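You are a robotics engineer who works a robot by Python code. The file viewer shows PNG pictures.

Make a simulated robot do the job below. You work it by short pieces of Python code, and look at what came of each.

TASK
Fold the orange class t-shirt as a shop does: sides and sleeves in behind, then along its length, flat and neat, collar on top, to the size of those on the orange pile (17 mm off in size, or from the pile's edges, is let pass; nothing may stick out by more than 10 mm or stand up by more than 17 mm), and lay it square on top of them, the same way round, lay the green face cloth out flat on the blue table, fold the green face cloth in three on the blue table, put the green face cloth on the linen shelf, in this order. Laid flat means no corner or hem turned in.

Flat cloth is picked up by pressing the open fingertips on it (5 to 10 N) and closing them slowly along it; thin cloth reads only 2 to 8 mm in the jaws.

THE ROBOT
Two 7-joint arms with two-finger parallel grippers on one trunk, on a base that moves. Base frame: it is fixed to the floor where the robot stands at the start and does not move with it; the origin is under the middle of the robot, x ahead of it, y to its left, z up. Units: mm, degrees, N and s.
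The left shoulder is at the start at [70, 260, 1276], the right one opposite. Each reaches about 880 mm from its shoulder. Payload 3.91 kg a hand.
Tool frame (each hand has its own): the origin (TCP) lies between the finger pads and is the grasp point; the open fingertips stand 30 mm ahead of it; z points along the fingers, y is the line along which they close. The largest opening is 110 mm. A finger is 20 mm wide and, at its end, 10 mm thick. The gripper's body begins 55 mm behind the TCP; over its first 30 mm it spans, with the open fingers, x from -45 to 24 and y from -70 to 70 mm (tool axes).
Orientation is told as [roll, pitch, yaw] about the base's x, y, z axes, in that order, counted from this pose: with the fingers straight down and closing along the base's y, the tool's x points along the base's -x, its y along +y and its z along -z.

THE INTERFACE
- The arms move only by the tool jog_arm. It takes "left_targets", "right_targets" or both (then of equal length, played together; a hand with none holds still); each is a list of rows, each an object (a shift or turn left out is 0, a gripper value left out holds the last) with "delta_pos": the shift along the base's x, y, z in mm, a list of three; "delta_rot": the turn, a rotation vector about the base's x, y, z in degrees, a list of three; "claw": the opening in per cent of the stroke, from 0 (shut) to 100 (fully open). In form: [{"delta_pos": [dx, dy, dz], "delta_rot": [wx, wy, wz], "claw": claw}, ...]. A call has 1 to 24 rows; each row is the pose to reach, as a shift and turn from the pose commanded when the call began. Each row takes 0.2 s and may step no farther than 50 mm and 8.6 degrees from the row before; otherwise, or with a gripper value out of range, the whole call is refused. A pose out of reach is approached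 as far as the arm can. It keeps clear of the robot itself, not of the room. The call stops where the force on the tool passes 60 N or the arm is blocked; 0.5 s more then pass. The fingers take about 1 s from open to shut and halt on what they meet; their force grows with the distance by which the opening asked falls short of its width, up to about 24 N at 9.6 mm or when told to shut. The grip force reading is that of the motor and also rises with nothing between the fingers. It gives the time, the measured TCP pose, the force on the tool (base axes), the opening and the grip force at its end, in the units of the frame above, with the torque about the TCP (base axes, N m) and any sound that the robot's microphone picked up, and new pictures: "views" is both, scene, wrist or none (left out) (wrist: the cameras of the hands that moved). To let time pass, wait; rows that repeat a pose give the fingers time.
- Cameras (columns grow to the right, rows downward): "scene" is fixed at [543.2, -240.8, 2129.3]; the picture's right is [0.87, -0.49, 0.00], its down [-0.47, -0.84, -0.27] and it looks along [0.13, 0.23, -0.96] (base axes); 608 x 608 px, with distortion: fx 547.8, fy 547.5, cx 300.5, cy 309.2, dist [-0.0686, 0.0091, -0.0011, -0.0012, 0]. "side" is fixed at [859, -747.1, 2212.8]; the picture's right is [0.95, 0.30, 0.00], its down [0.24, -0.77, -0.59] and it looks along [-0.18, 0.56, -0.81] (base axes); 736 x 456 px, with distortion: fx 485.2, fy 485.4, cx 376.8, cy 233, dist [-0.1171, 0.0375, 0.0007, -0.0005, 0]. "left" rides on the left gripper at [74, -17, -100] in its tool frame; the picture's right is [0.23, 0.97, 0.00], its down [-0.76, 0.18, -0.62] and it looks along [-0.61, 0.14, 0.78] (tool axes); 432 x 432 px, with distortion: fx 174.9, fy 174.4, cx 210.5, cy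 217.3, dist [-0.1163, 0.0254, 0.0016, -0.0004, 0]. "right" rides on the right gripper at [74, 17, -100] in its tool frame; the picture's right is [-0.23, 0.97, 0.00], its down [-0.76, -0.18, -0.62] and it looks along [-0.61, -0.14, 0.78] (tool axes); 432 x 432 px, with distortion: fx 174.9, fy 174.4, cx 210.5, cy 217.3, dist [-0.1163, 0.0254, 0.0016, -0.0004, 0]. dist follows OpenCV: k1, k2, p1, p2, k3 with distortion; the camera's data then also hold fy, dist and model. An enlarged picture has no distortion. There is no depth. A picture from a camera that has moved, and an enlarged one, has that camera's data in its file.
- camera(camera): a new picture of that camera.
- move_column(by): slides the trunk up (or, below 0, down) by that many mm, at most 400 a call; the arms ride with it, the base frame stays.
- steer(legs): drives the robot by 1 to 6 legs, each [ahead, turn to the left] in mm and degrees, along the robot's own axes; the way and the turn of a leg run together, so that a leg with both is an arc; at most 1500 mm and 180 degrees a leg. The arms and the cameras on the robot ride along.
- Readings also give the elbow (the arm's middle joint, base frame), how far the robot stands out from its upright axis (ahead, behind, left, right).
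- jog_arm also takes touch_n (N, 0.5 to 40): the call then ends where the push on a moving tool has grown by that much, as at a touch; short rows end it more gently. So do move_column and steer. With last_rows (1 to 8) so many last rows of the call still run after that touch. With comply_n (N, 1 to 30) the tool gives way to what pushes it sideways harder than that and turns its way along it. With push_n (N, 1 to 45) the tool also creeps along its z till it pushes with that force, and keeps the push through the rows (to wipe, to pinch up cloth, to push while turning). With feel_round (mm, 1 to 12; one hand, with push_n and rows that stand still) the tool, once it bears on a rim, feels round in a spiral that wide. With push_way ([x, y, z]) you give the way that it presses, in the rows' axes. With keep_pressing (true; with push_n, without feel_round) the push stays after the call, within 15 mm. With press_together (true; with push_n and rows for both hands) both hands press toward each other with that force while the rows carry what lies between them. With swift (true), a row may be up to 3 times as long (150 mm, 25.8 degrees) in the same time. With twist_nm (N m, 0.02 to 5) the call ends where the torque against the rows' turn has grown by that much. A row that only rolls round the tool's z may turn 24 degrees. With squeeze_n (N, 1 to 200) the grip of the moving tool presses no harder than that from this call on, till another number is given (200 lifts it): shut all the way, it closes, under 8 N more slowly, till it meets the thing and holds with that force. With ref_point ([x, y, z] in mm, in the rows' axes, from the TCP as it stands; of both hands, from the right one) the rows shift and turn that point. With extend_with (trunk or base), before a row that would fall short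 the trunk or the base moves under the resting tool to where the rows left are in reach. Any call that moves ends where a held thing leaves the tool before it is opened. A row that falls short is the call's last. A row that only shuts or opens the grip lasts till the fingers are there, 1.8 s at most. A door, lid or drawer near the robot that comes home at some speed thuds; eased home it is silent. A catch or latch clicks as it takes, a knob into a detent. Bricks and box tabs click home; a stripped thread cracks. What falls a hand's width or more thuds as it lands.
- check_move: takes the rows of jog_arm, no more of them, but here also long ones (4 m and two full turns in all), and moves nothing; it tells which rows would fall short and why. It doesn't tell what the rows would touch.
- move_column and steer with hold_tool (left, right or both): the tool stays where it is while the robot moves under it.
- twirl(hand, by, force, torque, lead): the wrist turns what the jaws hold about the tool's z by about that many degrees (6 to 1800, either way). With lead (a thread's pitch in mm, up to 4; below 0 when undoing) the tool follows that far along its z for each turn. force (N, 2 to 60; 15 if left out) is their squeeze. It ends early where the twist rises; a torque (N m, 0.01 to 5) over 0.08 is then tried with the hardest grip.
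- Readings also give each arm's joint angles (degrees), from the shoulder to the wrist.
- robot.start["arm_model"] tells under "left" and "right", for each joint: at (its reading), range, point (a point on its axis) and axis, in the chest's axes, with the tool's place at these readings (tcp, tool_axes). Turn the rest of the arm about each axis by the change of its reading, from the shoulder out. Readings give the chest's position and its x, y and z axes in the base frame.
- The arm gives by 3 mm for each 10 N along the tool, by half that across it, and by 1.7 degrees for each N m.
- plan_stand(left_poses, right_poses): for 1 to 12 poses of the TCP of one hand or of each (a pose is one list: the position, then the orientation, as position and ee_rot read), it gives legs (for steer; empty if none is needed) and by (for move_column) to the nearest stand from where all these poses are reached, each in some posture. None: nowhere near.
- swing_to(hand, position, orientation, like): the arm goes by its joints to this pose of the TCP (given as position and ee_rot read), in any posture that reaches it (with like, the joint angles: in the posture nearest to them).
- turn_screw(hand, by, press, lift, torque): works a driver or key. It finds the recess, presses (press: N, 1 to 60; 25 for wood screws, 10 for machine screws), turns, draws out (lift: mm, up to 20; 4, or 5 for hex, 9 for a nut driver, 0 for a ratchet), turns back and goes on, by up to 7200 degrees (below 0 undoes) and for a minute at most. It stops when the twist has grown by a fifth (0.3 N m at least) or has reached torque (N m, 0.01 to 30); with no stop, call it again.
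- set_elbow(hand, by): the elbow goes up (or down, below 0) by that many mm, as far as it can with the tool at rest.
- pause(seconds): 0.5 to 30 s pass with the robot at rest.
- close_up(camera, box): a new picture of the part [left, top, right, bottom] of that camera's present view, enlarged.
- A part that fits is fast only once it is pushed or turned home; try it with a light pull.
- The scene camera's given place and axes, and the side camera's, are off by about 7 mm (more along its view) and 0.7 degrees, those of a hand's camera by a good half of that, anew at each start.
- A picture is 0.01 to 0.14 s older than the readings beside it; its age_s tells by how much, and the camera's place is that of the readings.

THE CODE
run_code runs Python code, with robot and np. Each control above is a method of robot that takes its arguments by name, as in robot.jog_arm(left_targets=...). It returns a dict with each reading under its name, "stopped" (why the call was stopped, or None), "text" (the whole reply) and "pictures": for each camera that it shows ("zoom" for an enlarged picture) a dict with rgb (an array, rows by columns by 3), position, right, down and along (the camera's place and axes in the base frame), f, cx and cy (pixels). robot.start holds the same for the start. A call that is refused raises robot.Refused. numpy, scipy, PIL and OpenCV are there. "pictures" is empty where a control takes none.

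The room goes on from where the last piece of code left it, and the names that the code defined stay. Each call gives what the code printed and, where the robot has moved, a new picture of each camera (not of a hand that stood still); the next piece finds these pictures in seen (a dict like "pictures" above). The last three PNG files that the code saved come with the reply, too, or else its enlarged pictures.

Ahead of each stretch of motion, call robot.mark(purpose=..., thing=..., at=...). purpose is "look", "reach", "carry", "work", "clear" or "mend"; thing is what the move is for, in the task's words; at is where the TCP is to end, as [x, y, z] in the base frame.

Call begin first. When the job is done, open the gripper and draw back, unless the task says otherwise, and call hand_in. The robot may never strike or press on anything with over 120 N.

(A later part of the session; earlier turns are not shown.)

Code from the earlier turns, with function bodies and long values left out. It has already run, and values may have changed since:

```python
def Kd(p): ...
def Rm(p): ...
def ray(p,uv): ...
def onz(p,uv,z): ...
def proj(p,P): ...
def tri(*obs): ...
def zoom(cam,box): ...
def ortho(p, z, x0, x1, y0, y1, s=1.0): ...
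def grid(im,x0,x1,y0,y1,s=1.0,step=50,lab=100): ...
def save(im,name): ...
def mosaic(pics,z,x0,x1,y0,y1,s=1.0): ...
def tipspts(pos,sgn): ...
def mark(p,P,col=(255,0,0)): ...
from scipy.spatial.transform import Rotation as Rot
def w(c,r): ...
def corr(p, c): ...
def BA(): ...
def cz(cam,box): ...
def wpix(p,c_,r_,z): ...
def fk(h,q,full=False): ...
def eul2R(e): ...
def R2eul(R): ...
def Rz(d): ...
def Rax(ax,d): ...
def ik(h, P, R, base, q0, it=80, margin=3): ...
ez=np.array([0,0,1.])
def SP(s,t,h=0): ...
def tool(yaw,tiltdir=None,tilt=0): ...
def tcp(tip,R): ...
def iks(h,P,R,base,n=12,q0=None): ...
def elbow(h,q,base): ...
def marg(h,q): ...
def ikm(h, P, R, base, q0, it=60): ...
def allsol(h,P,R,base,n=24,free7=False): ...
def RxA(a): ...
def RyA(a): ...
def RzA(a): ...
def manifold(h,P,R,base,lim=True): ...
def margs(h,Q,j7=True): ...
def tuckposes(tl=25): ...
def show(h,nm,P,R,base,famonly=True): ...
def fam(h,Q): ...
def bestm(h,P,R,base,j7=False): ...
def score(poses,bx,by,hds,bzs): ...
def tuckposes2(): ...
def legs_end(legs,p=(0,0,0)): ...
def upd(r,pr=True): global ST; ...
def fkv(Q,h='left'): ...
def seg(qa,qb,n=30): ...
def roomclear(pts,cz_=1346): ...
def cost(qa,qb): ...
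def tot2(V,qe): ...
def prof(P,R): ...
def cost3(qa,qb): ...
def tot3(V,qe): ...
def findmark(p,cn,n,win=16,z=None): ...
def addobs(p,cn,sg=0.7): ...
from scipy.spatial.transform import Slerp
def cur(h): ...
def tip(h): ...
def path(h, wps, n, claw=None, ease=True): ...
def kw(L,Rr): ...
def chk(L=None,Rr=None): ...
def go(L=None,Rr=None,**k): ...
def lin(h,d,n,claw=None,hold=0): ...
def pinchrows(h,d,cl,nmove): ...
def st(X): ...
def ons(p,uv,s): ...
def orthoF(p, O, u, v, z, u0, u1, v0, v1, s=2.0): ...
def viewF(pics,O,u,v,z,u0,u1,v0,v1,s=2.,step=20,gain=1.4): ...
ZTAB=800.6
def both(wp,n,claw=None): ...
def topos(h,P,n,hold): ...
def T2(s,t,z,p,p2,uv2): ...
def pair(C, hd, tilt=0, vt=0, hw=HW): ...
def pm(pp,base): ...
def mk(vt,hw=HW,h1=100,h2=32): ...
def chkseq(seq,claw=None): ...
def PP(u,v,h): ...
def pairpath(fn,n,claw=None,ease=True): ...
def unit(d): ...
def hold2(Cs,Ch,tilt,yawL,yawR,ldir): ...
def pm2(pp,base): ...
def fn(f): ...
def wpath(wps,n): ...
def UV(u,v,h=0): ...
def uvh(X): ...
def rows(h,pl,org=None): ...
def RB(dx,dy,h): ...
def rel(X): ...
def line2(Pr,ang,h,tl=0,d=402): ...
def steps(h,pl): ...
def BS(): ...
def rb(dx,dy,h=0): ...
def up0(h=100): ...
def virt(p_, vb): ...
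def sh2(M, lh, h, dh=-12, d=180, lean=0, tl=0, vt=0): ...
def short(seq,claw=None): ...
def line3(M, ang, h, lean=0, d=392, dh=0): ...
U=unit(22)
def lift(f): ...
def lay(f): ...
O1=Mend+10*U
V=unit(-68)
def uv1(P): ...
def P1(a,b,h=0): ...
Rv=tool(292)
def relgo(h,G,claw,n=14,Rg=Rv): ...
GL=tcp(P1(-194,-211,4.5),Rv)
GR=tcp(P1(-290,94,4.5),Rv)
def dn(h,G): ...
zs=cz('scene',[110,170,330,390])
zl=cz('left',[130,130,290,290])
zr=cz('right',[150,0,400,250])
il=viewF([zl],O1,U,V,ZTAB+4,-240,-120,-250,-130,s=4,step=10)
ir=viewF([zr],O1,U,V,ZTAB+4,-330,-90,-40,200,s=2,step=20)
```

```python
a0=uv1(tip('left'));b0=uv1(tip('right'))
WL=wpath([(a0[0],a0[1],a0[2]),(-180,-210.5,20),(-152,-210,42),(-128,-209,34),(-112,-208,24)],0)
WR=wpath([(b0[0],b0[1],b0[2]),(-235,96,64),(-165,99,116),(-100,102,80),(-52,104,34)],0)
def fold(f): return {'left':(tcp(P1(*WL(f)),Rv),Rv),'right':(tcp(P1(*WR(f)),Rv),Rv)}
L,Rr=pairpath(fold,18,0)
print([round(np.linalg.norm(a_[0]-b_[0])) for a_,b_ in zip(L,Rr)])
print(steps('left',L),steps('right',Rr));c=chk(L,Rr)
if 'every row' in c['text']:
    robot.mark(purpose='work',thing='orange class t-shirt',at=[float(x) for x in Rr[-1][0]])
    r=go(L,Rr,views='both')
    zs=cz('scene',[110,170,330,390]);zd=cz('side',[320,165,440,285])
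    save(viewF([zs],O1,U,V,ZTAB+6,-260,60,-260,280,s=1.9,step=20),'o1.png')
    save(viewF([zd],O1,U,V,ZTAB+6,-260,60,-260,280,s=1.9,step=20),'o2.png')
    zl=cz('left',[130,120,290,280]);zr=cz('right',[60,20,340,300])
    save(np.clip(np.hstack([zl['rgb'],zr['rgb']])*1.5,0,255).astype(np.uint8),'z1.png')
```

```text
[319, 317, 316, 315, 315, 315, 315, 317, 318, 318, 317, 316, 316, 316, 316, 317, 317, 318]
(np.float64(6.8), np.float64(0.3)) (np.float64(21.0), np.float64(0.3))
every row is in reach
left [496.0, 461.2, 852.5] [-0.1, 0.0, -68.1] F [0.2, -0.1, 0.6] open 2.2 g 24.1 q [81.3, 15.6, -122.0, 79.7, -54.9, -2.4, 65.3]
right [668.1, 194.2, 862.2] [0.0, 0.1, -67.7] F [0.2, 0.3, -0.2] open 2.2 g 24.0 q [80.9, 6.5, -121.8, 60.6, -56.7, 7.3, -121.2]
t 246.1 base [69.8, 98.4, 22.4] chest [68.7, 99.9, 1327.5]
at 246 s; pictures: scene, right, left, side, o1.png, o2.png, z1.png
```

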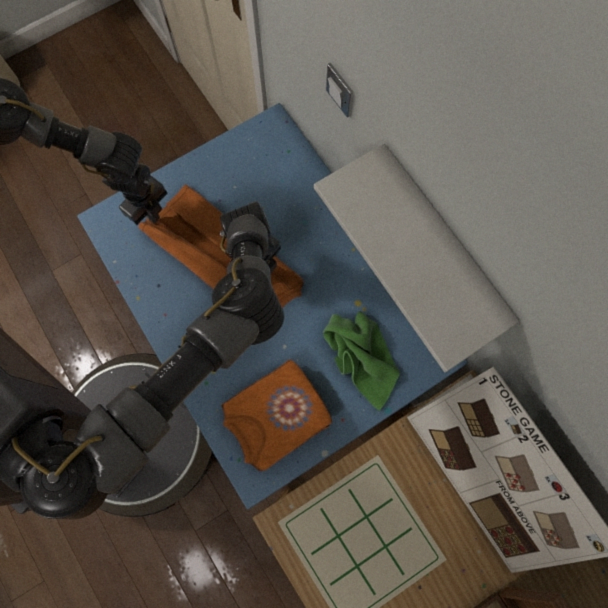

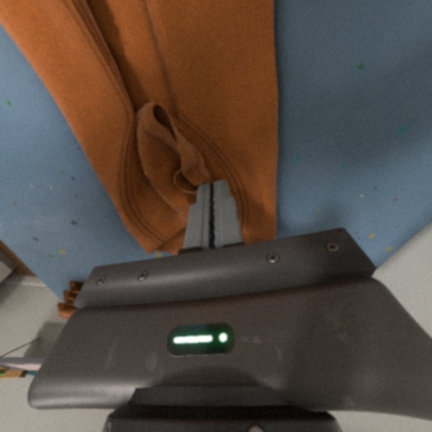

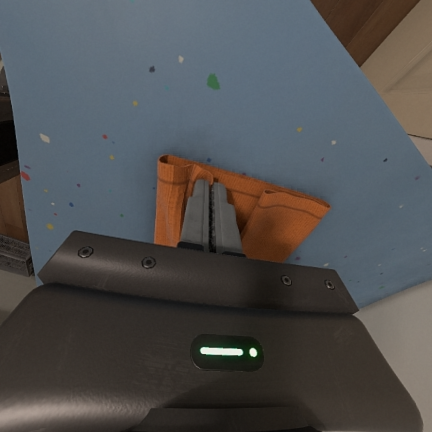

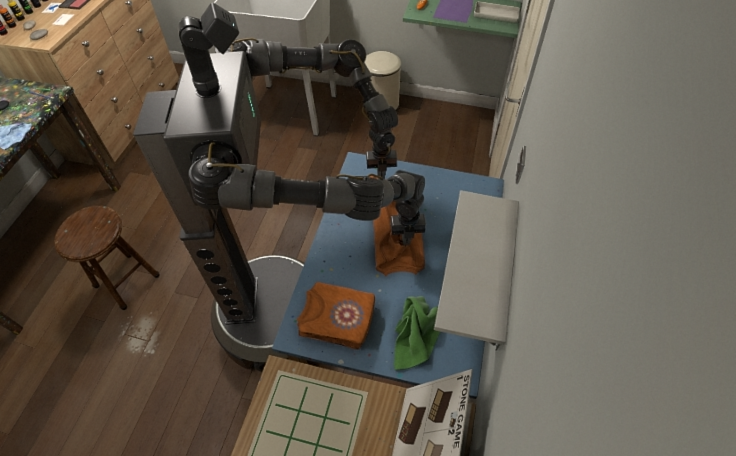

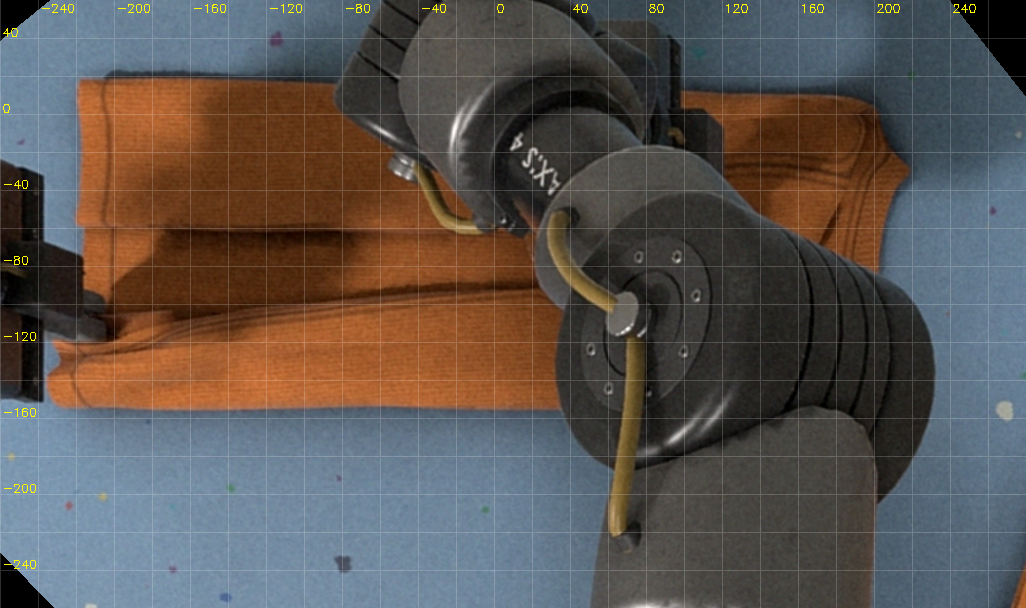

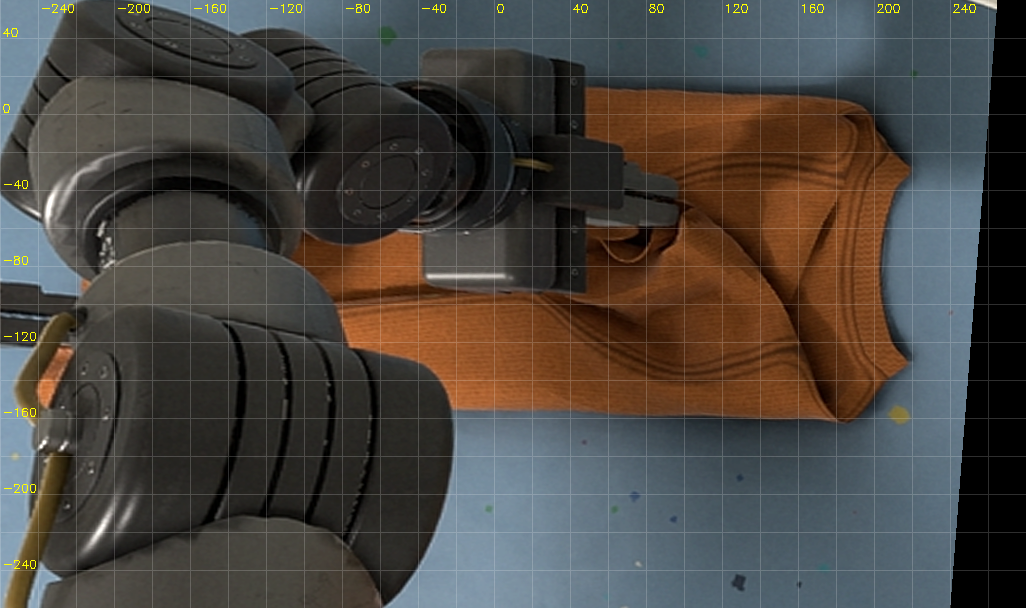

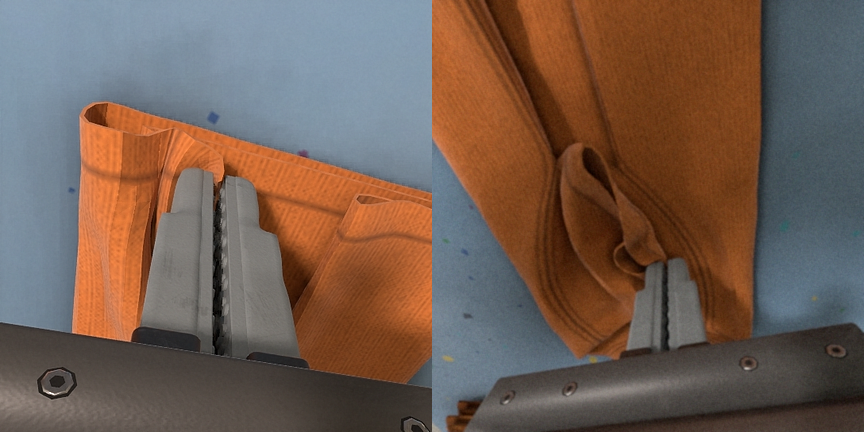

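```python
def pr(a,b,h,c): return (tcp(P1(a,b,h),Rv),Rv,c)
L=[pr(-109,-208,18,0),pr(-106,-208,13,0),pr(-103,-208,13,8),pr(-97,-208,13,12),pr(-90,-208,13,14),pr(-84,-208,16,16),pr(-80,-208,30,20),pr(-80,-208,60,25),pr(-80,-208,90,30),pr(-80,-208,105,35)]
Rr=[pr(-50,104,26,0),pr(-49,104,19,0),pr(-46,104,19,8),pr(-38,105,19,12),pr(-28,106,19,14),pr(-18,107,22,16),pr(-12,107,36,20),pr(-15,105,66,25),pr(-30,100,96,30),pr(-40,95,110,35)]
print(steps('left',L),steps('right',Rr));c=chk(L,Rr)
if 'every row' in c['text']:
    robot.mark(purpose='clear',thing='orange class t-shirt',at=[float(x) for x in Rr[-1][0]])
    r=go(L,Rr,views='both')
    zs=cz('scene',[110,170,330,390]);zd=cz('side',[320,165,440,285])
    save(viewF([zs],O1,U,V,ZTAB+8,-260,60,-260,280,s=1.9,step=20),'o1.png')
    save(viewF([zd],O1,U,V,ZTAB+8,-260,60,-260,280,s=1.9,step=20),'o2.png')
    zl=cz('left',[110,100,310,300]);zr=cz('right',[70,40,310,280])
    save(np.clip(np.hstack([zl['rgb'],zr['rgb']])*1.5,0,255).astype(np.uint8),'z1.png')
```

```text
(np.float64(30.0), np.float64(0.1)) (np.float64(33.9), np.float64(0.3))
every row is in reach
left [524.6, 473.2, 935.6] [0.1, -0.2, -68.1] F [0.1, 0.1, 0.1] open 38.6 g 0.1 q [90.7, 16.2, -120.5, 82.0, -59.8, 4.6, 66.5]
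right [676.3, 206.5, 940.8] [0.0, -0.1, -67.9] F [0.2, 0.0, 0.0] open 38.6 g 0.0 q [88.9, 7.5, -118.6, 66.2, -63.0, 10.1, -118.4]
t 248.6 base [69.8, 98.4, 22.4] chest [69.0, 100.2, 1327.8]
at 249 s; pictures: scene, right, left, side, o1.png, o2.png, z1.png
```

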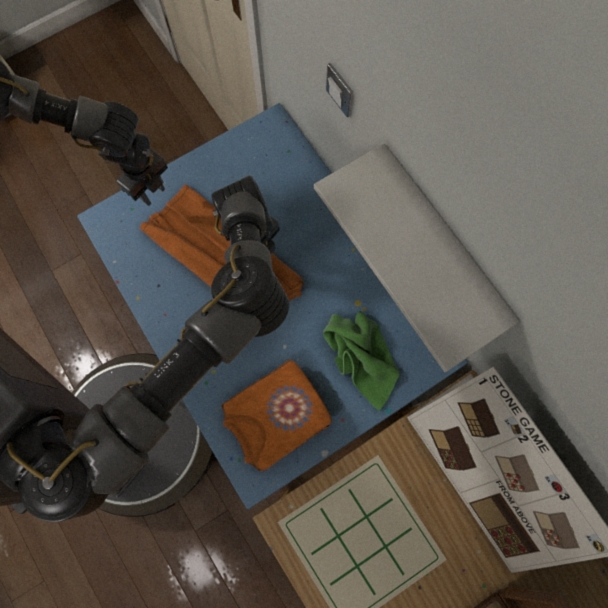

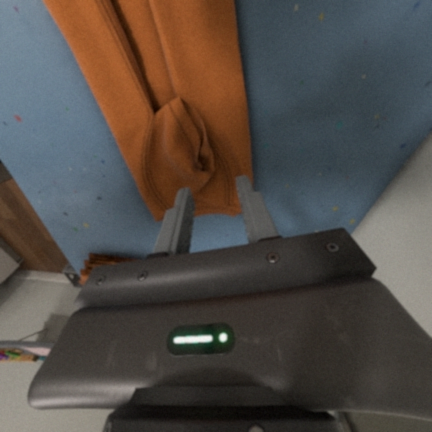

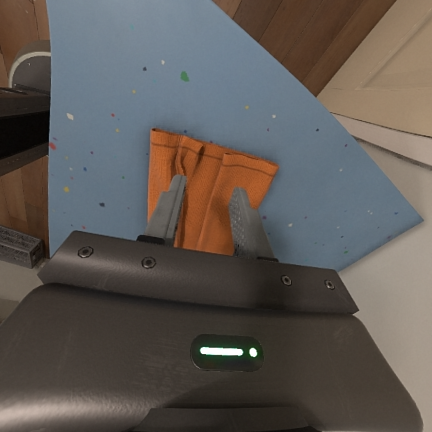

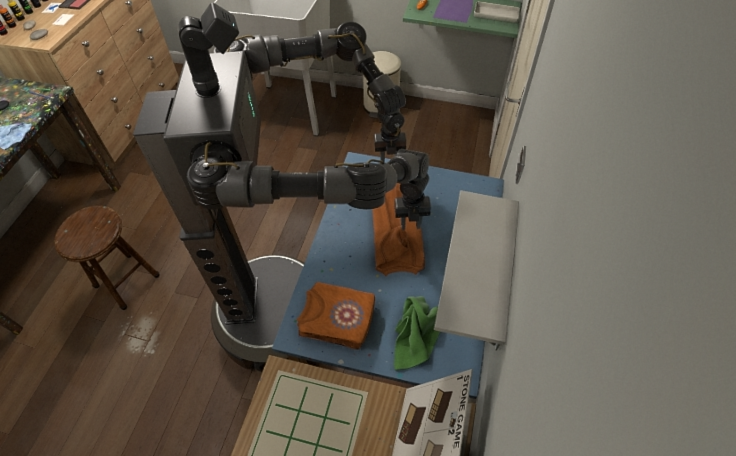

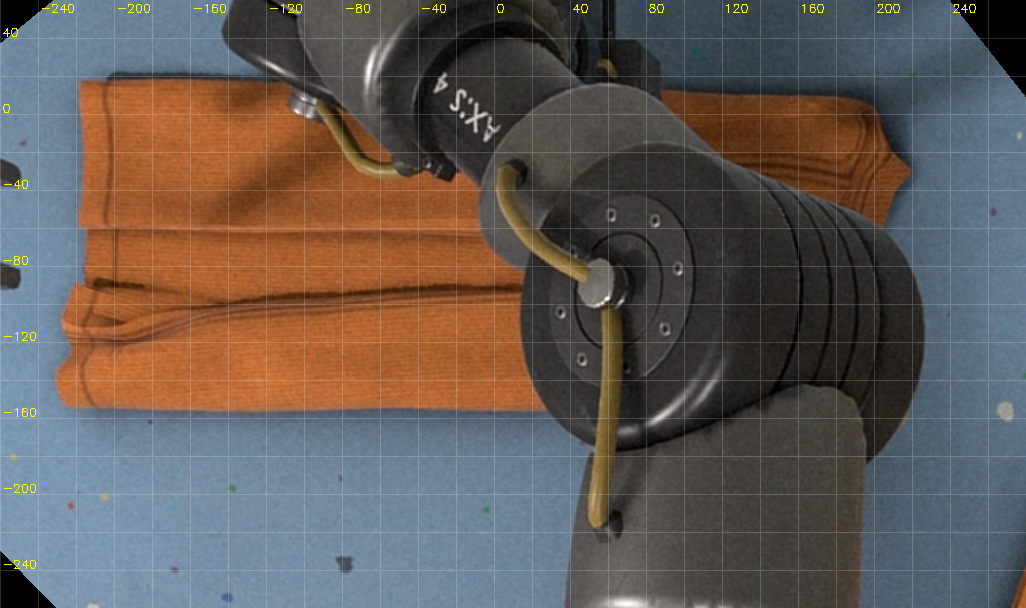

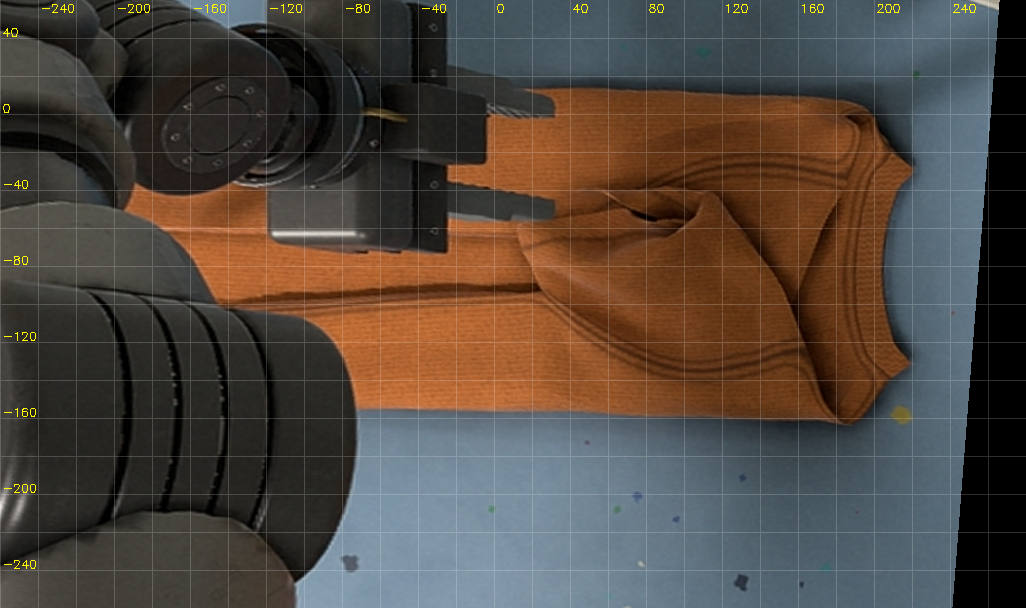

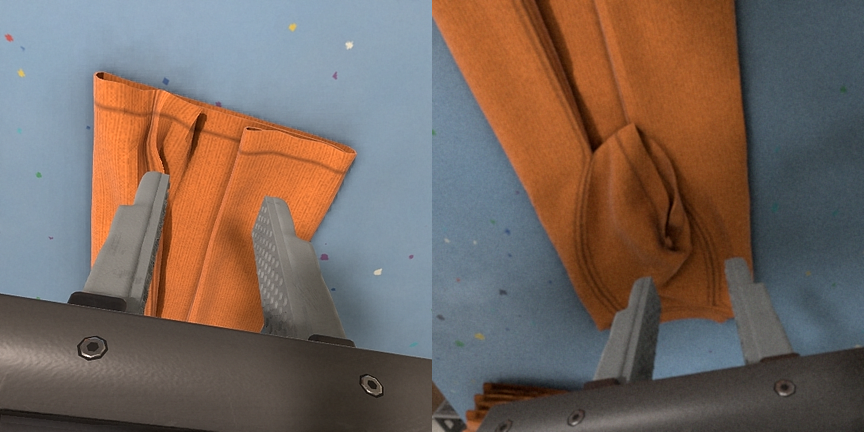

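```python
zr=cz('right',[130,90,250,210]);zd=cz('side',[385,228,425,268])
save(np.clip(zr['rgb']*1.6,0,255).astype(np.uint8),'z1.png');save(np.clip(zd['rgb']*1.7,0,255).astype(np.uint8),'z2.png')
zl=cz('left',[140,110,230,200]);save(np.clip(zl['rgb']*1.5,0,255).astype(np.uint8),'z3.png')
```

```text
at 249 s; pictures: z1.png, z2.png, z3.png
```

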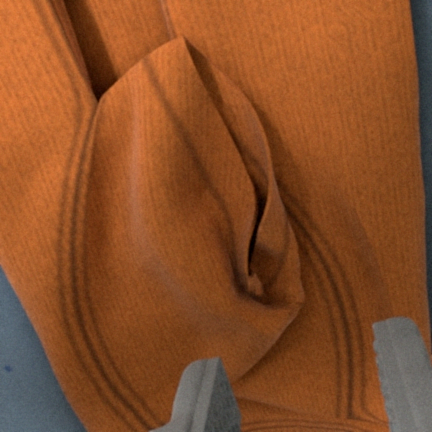

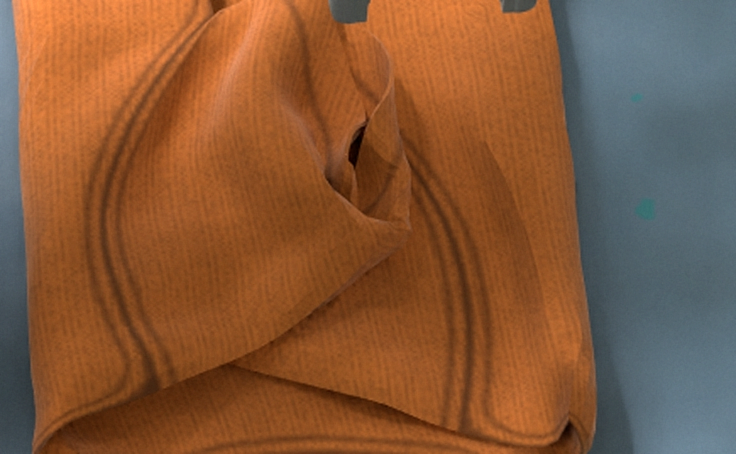

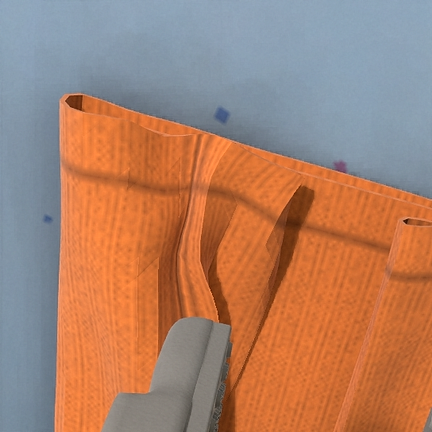

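```python
for a_,b_ in [((303,302),(410,222)),((252,272),(352,163)),((236,288),(327,178)),((266,306),(368,217)),((272,175),(390,70)),((97,100),(213,8))]:
    X,e=tri((zr,a_),(zd,b_));print(uv1(X),e)
zs=cz('scene',[200,200,320,320]);save(np.clip(zs['rgb']*1.5,0,255).astype(np.uint8),'z1.png')
save(viewF([zr],O1,U,V,ZTAB+20,-170,20,0,200,s=4,step=20),'o1.png')
```

```text
[-42.7 117.4  19.8] [1.1, 1.1]
[-58.7  98.2  25.8] [1.2, 1.2]
[-66.8 103.   25.6] [1.1, 1.1]
[-56.7 115.1  21.3] [2.3, 2.3]
[-42.8  66.   28. ] [0.6, 0.6]
[-94.4  31.7  19.8] [0.7, 0.7]
at 249 s; pictures: z1.png, o1.png
```

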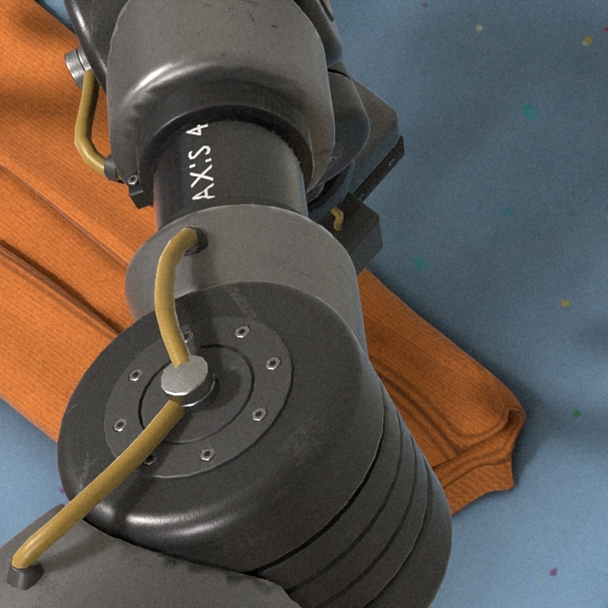

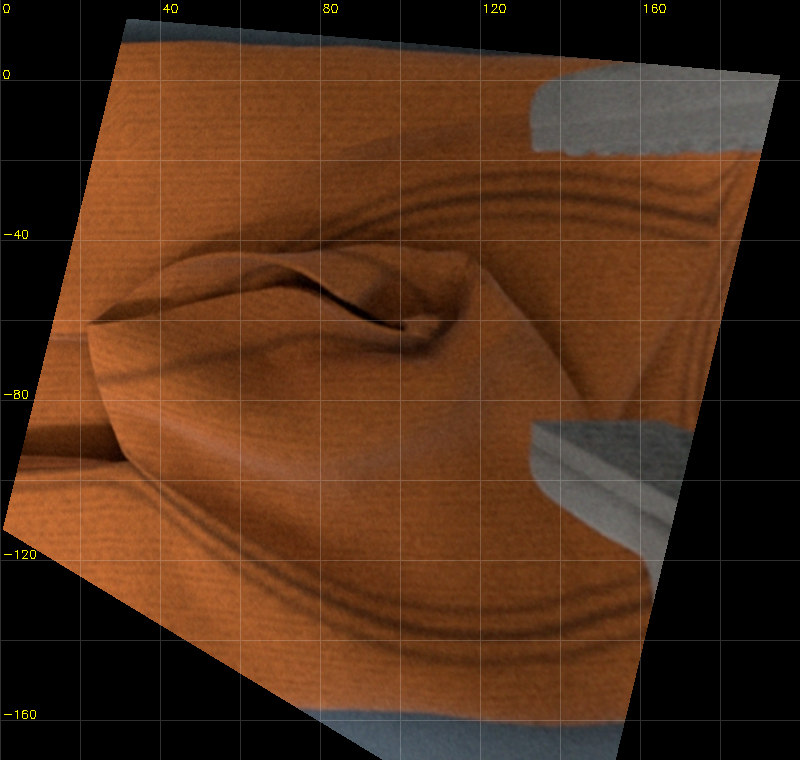

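```python
Rs_=tool(292,-U,6);ydir=Rs_[:,1]*np.sign(Rs_[:,1]@U);print(ydir)
def spread(w,h,N=(-112,101)): return (tcp(P1(N[0],N[1],h)+(w/2+5)*ydir,Rs_),Rs_,w/1.1)
Rr=path('right',[spread(24,45)[:2],spread(24,11)[:2]],8,(35,24/1.1))
robot.mark(purpose='mend',thing='orange class t-shirt',at=[float(x) for x in Rr[-1][0]])
r=go(None,Rr)
r=go(None,lin('right',[0,0,-2],1,hold=2),push_n=4,views='wrist')
print(uv1(tip('right')))
zr=cz('right',[130,90,290,250]);save(np.clip(zr['rgb']*1.6,0,255).astype(np.uint8),'z1.png')
```

```text
[0.9 0.4 0.1]
left [524.5, 472.8, 935.8] [0.1, -0.2, -68.2] F [0.3, 0.0, 0.5] open 38.6 g 0.0 q [90.6, 16.2, -120.5, 81.9, -59.8, 4.7, 66.4]
right [623.8, 179.1, 843.0] [5.9, 0.1, -68.0] F [0.5, 0.2, 0.1] open 21.3 g 0.1 q [79.5, 11.6, -121.5, 78.3, -52.9, -9.2, -111.5]
t 250.8 base [69.8, 98.4, 22.4] chest [68.8, 99.7, 1328.1]
left [524.4, 473.0, 935.9] [0.1, -0.2, -68.2] F [0.3, 0.0, 0.4] open 38.6 g 0.0 q [90.6, 16.2, -120.5, 81.9, -59.8, 4.7, 66.4]
right [624.6, 179.5, 838.6] [5.9, 0.1, -68.0] F [1.1, 0.4, 2.9] open 23.2 g 0.1 q [79.0, 11.4, -121.7, 77.3, -52.5, -9.0, -112.1]
t 251.6 base [69.8, 98.4, 22.4] chest [68.6, 100.0, 1328.2]
[-94.5 101.    8.2]
at 252 s; pictures: scene, right, side, z1.png
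```

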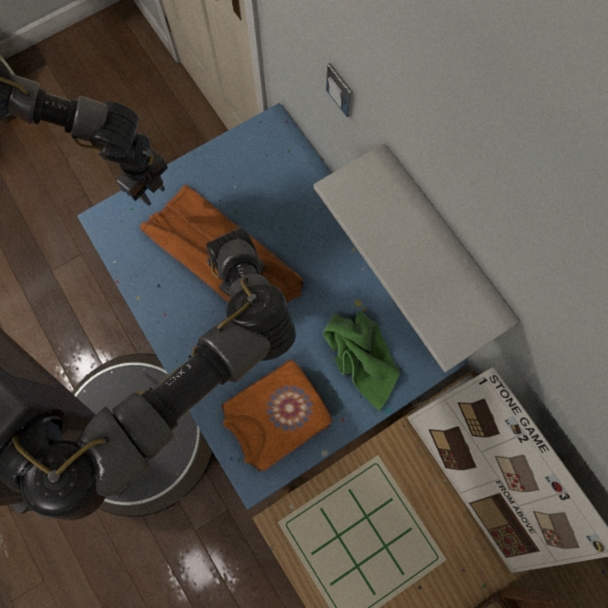

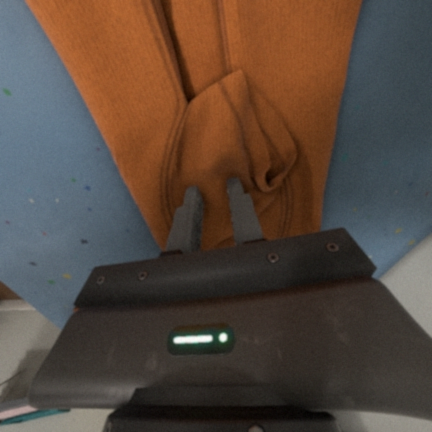

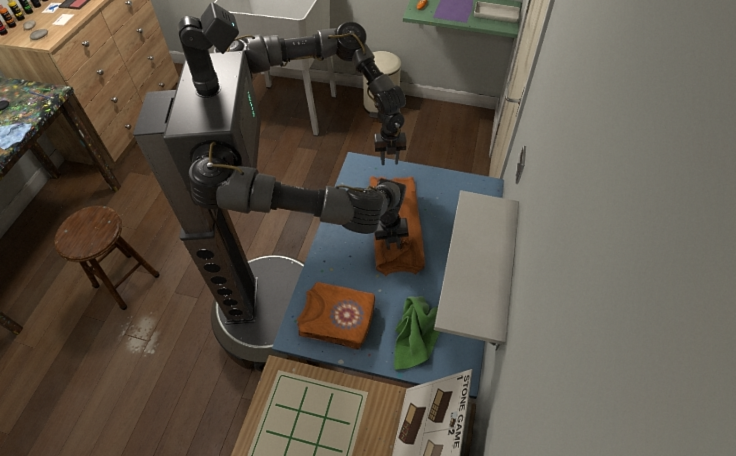

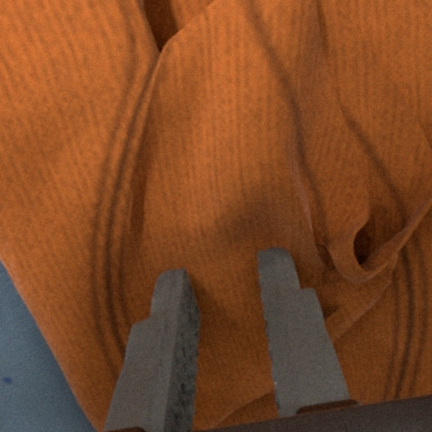

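```python
P,R=cur('right')
Rr=[(P+(w-23.2)/2*ydir,R,w/1.1) for w in np.linspace(28,88,11)]
r=go(None,Rr,push_n=4,views='wrist')
print(uv1(tip('right')))
zr=cz('right',[130,60,340,270]);save(np.clip(zr['rgb']*1.6,0,255).astype(np.uint8),'z1.png')
```

```text
left [524.2, 472.9, 936.0] [0.1, -0.2, -68.2] F [0.1, 0.0, 0.2] open 38.6 g 0.0 q [90.6, 16.2, -120.5, 81.9, -59.8, 4.7, 66.4]
right [653.9, 191.4, 841.7] [6.0, 0.0, -68.3] F [0.6, -0.1, 3.3] open 87.4 g 0.0 q [79.2, 9.0, -122.0, 68.9, -52.2, -4.1, -116.2]
t 254.6 base [69.8, 98.4, 22.4] chest [68.3, 99.8, 1328.1]
[-62.9 101.   11.3]
at 255 s; pictures: scene, right, side, z1.png
```

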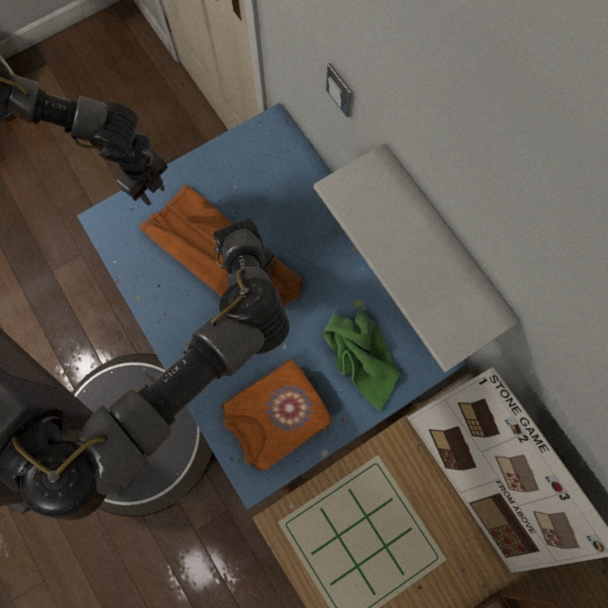

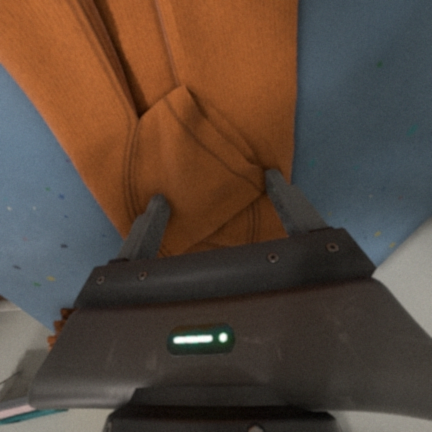

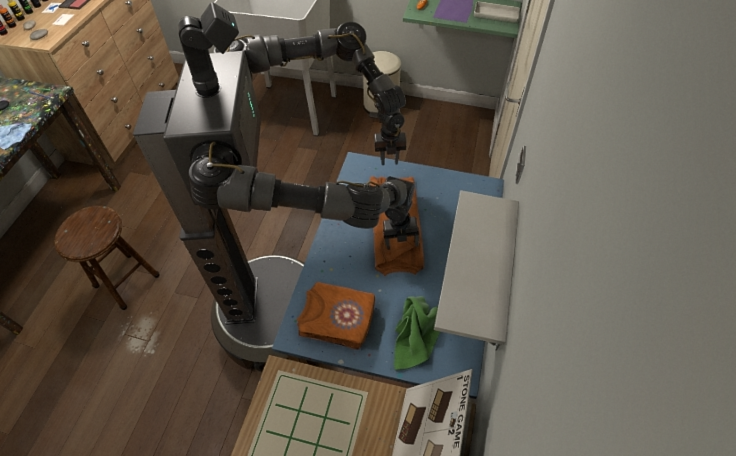

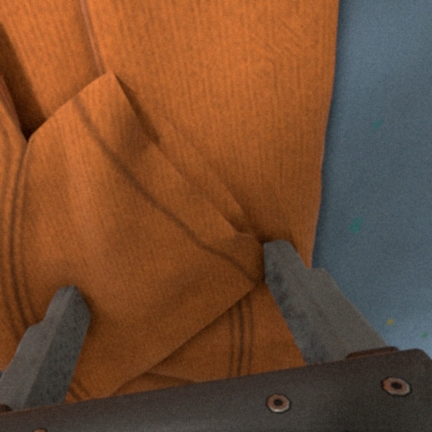

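```python
B,hd=BS()
def arc(b,ahead,turn):
    ch=ahead*(np.sinc(np.radians(turn)/2/np.pi));a=np.radians(b[2]+turn/2);return (b[0]+ch*np.cos(a),b[1]+ch*np.sin(a),b[2]+turn)
def hp(u_,v_,h,lh,tilt=0): return pair(P1(u_,v_,h),lh,tilt,5,68)
for ahead,turn,t2 in((140,8,-26),(120,10,-28),(140,11,-29),(120,6,-24)):
    vb=arc((B[0],B[1],hd),ahead,turn);vb2=(vb[0],vb[1],vb[2]+t2)
    pre=[{'left':cur('left'),'right':(cur('right')[0]+80*ez,cur('right')[1])},pair(rb(470,70,100),hd+40,0,5,110)]
    s1=[virt(p_,vb) for p_ in [hp(-68,-199,90,18.2),hp(-68,-199,3,18.2),hp(-70,-110,105,19.5),hp(-72,-15,180,21)]]
    s2=[virt(p_,vb2) for p_ in [hp(-72,-15,180,21),hp(-74,80,110,22),hp(-76,175,14,23.5),hp(-76,205,14,23.5),hp(-76,165,6,22),hp(-76,100,150,22)]]
    print(np.round(vb),t2,short(pre+s1+s2))
```

```text
[195. 161.  30.] -26 left hand: row 10 (row 10: joint 2 at its end; short by 28.0 mm and 0.0 degrees
[176. 154.  32.] -28 left hand: row 6, 9, 10 (row 6: joint 2 at its end; short by 17.0 mm and 0.0 degrees
[193. 164.  33.] -29 left hand: row 6, 10 (row 6: joint 2, 5 at its end; short by 11.0 mm and 0.0 degrees
[178. 150.  28.] -24 left hand: row 10 (row 10: joint 2, 3 at its end; short by 31.0 mm and 0.0 degrees
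at 255 s; pictures: scene, side
```

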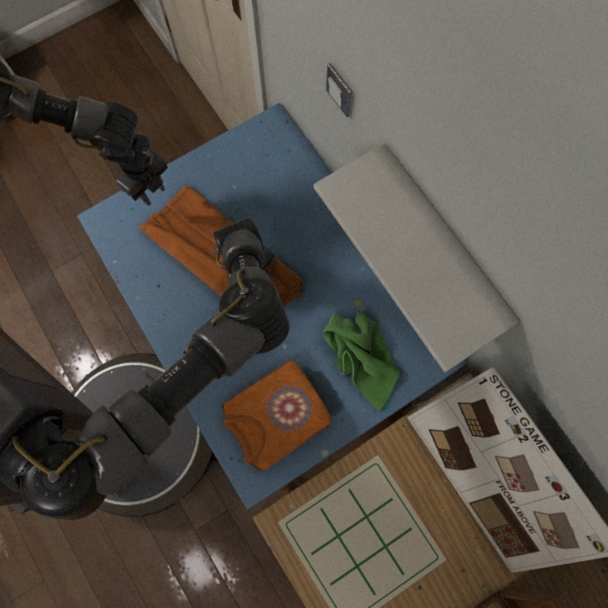

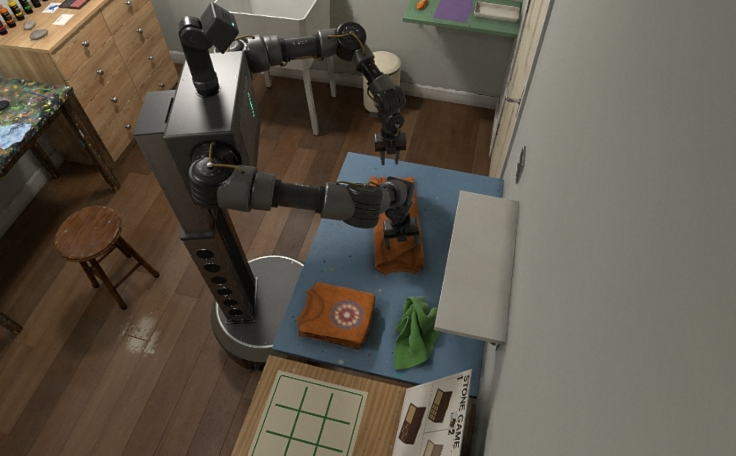

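```python
for ahead,turn,t2 in((140,6,-30),(140,6,-33),(140,4,-30),(150,6,-32)):
    vb=arc((B[0],B[1],hd),ahead,turn);vb2=(vb[0],vb[1],vb[2]+t2)
    pre=[{'left':cur('left'),'right':(cur('right')[0]+80*ez,cur('right')[1])},pair(rb(470,70,100),hd+40,0,5,110)]
    s1=[virt(p_,vb) for p_ in [hp(-68,-199,90,18.2),hp(-68,-199,3,18.2),hp(-70,-110,105,19.5),hp(-72,-10,180,21)]]
    s2=[virt(p_,vb2) for p_ in [hp(-72,-10,180,21),hp(-74,80,110,22),hp(-76,175,14,23.5),hp(-76,210,14,23.5),hp(-76,165,6,22),hp(-76,100,150,22)]]
    print(np.round(vb),t2,short(pre+s1+s2))
```

```text
[196. 158.  28.] -30 every row is in reach
[196. 158.  28.] -33 every row is in reach
[197. 156.  26.] -30 right hand: row 4 (row 4: the arm would meet the robot's body; short by 44.0 mm and 0.0 degrees
[205. 163.  28.] -32 every row is in reach
at 255 s; pictures: scene, side
```

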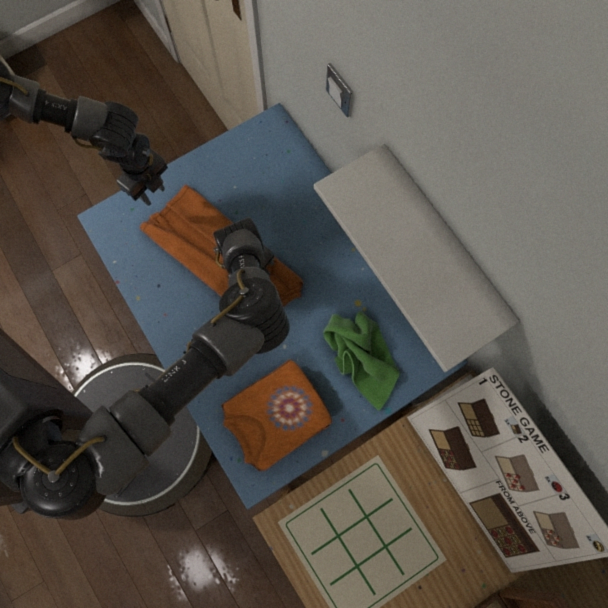

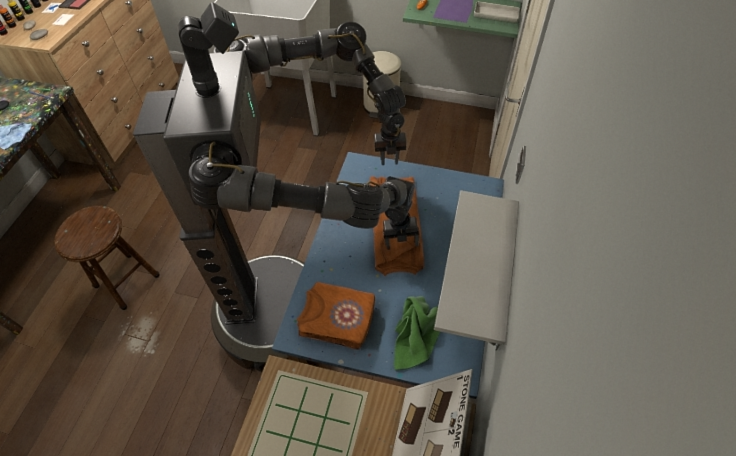

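```python
vb=arc((B[0],B[1],hd),140,7)
T=virt(hp(-68,-199,70,18.2),vb)
P,R=cur('right');Pl,Rl=cur('left')
def mixR(Ra,Rb,f): return Slerp([0,1],Rot.from_matrix([Ra,Rb]))(f).as_matrix()
Rr=path('right',[(P+45*ez,R),(np.array([490,225,925.]),mixR(R,T['right'][1],.6)),T['right']],20,(80,38))
L=path('left',[(np.array([545,440,930.]),mixR(Rl,T['left'][1],.65)),T['left']],20,[36]*20)
print(steps('left',L),steps('right',Rr));c=chk(L,Rr)
if 'every row' in c['text']:
    robot.mark(purpose='reach',thing='orange class t-shirt',at=[float(x) for x in hp(-68,-199,70,18.2)['right'][0]])
    r=go(L,Rr)
    r=upd(robot.steer(legs=[[140,7]]))
    print(uv1(tip('left')),uv1(tip('right')))
    zs=cz('scene',[110,170,330,390]);zd=cz('side',[320,165,440,285])
    save(viewF([zs],O1,U,V,ZTAB+8,-200,60,-260,260,s=1.9,step=20),'o1.png')
    save(viewF([zd],O1,U,V,ZTAB+8,-200,60,-260,260,s=1.9,step=20),'o2.png')
```

```text
(np.float64(14.4), np.float64(5.5)) (np.float64(29.1), np.float64(5.9))
every row is in reach
left [518.8, 376.8, 900.2] [0.0, -4.8, -168.7] F [0.2, 0.1, 0.4] open 38.6 g 0.1 q [90.0, 1.6, -129.8, 79.1, -52.5, 11.4, -21.3]
right [379.9, 349.5, 899.2] [0.2, 5.0, -168.7] F [0.6, 0.0, 0.1] open 41.2 g 0.0 q [76.8, -20.8, -110.4, 79.5, -74.6, -13.9, 22.4]
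t 259.2 base [69.8, 98.4, 22.4] chest [68.9, 99.7, 1328.3]
left [604.9, 490.7, 899.1] [0.0, -4.9, -161.7] F [-0.1, 0.3, 0.1] open 38.6 g 0.0 q [90.0, 1.7, -129.8, 79.1, -52.5, 11.4, -21.3]
right [470.6, 446.7, 898.4] [0.3, 5.0, -161.6] F [0.8, 0.4, -0.1] open 41.2 g 0.2 q [76.8, -20.9, -110.4, 79.4, -74.6, -13.9, 22.4]
t 261.0 base [190.9, 155.9, 29.5] chest [192.8, 161.2, 1328.2]
[  -1.9 -195.1   68.6] [-137.7 -204.1   67.9]
at 261 s; pictures: scene, right, left, side, o1.png, o2.png
```

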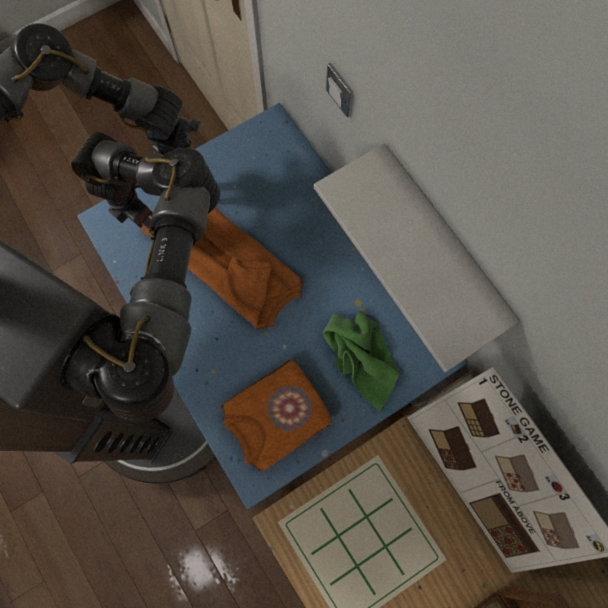

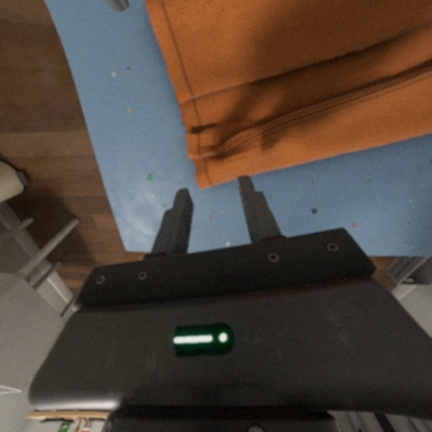

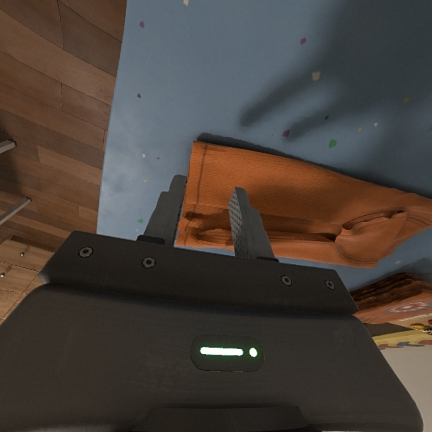

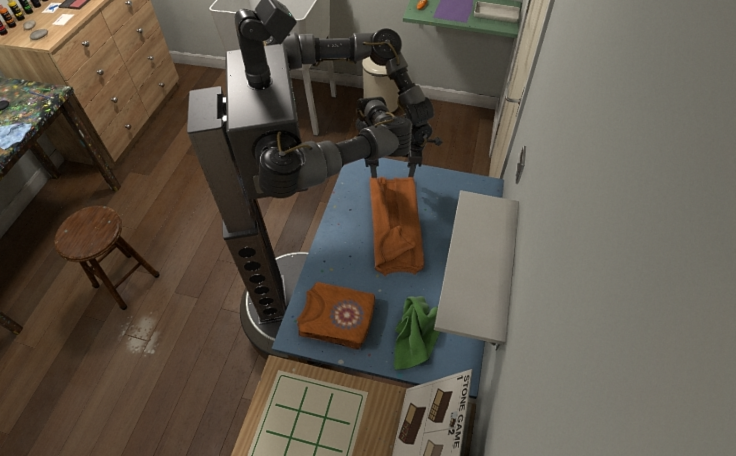

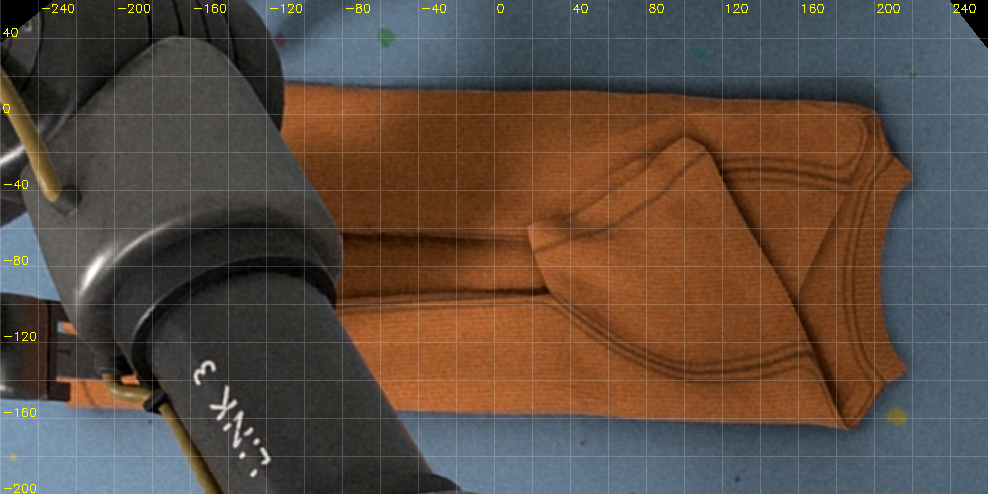

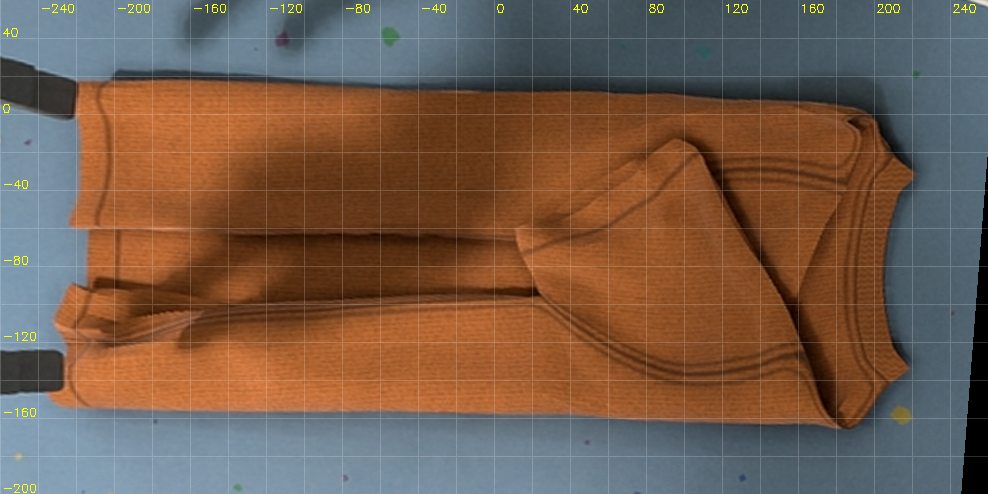

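```python
zl=cz('left',[150,120,290,260]);zr=cz('right',[120,40,290,210])
il=viewF([zl],O1,U,V,ZTAB+5,-50,30,-250,-160,s=5,step=10);ir=viewF([zr],O1,U,V,ZTAB+5,-165,-85,-250,-160,s=5,step=10)
save(np.hstack([il,ir]),'o1.png')
save(np.clip(np.hstack([zl['rgb'],zr['rgb']])*1.5,0,255).astype(np.uint8),'z1.png')
```

```text
at 261 s; pictures: o1.png, z1.png
```

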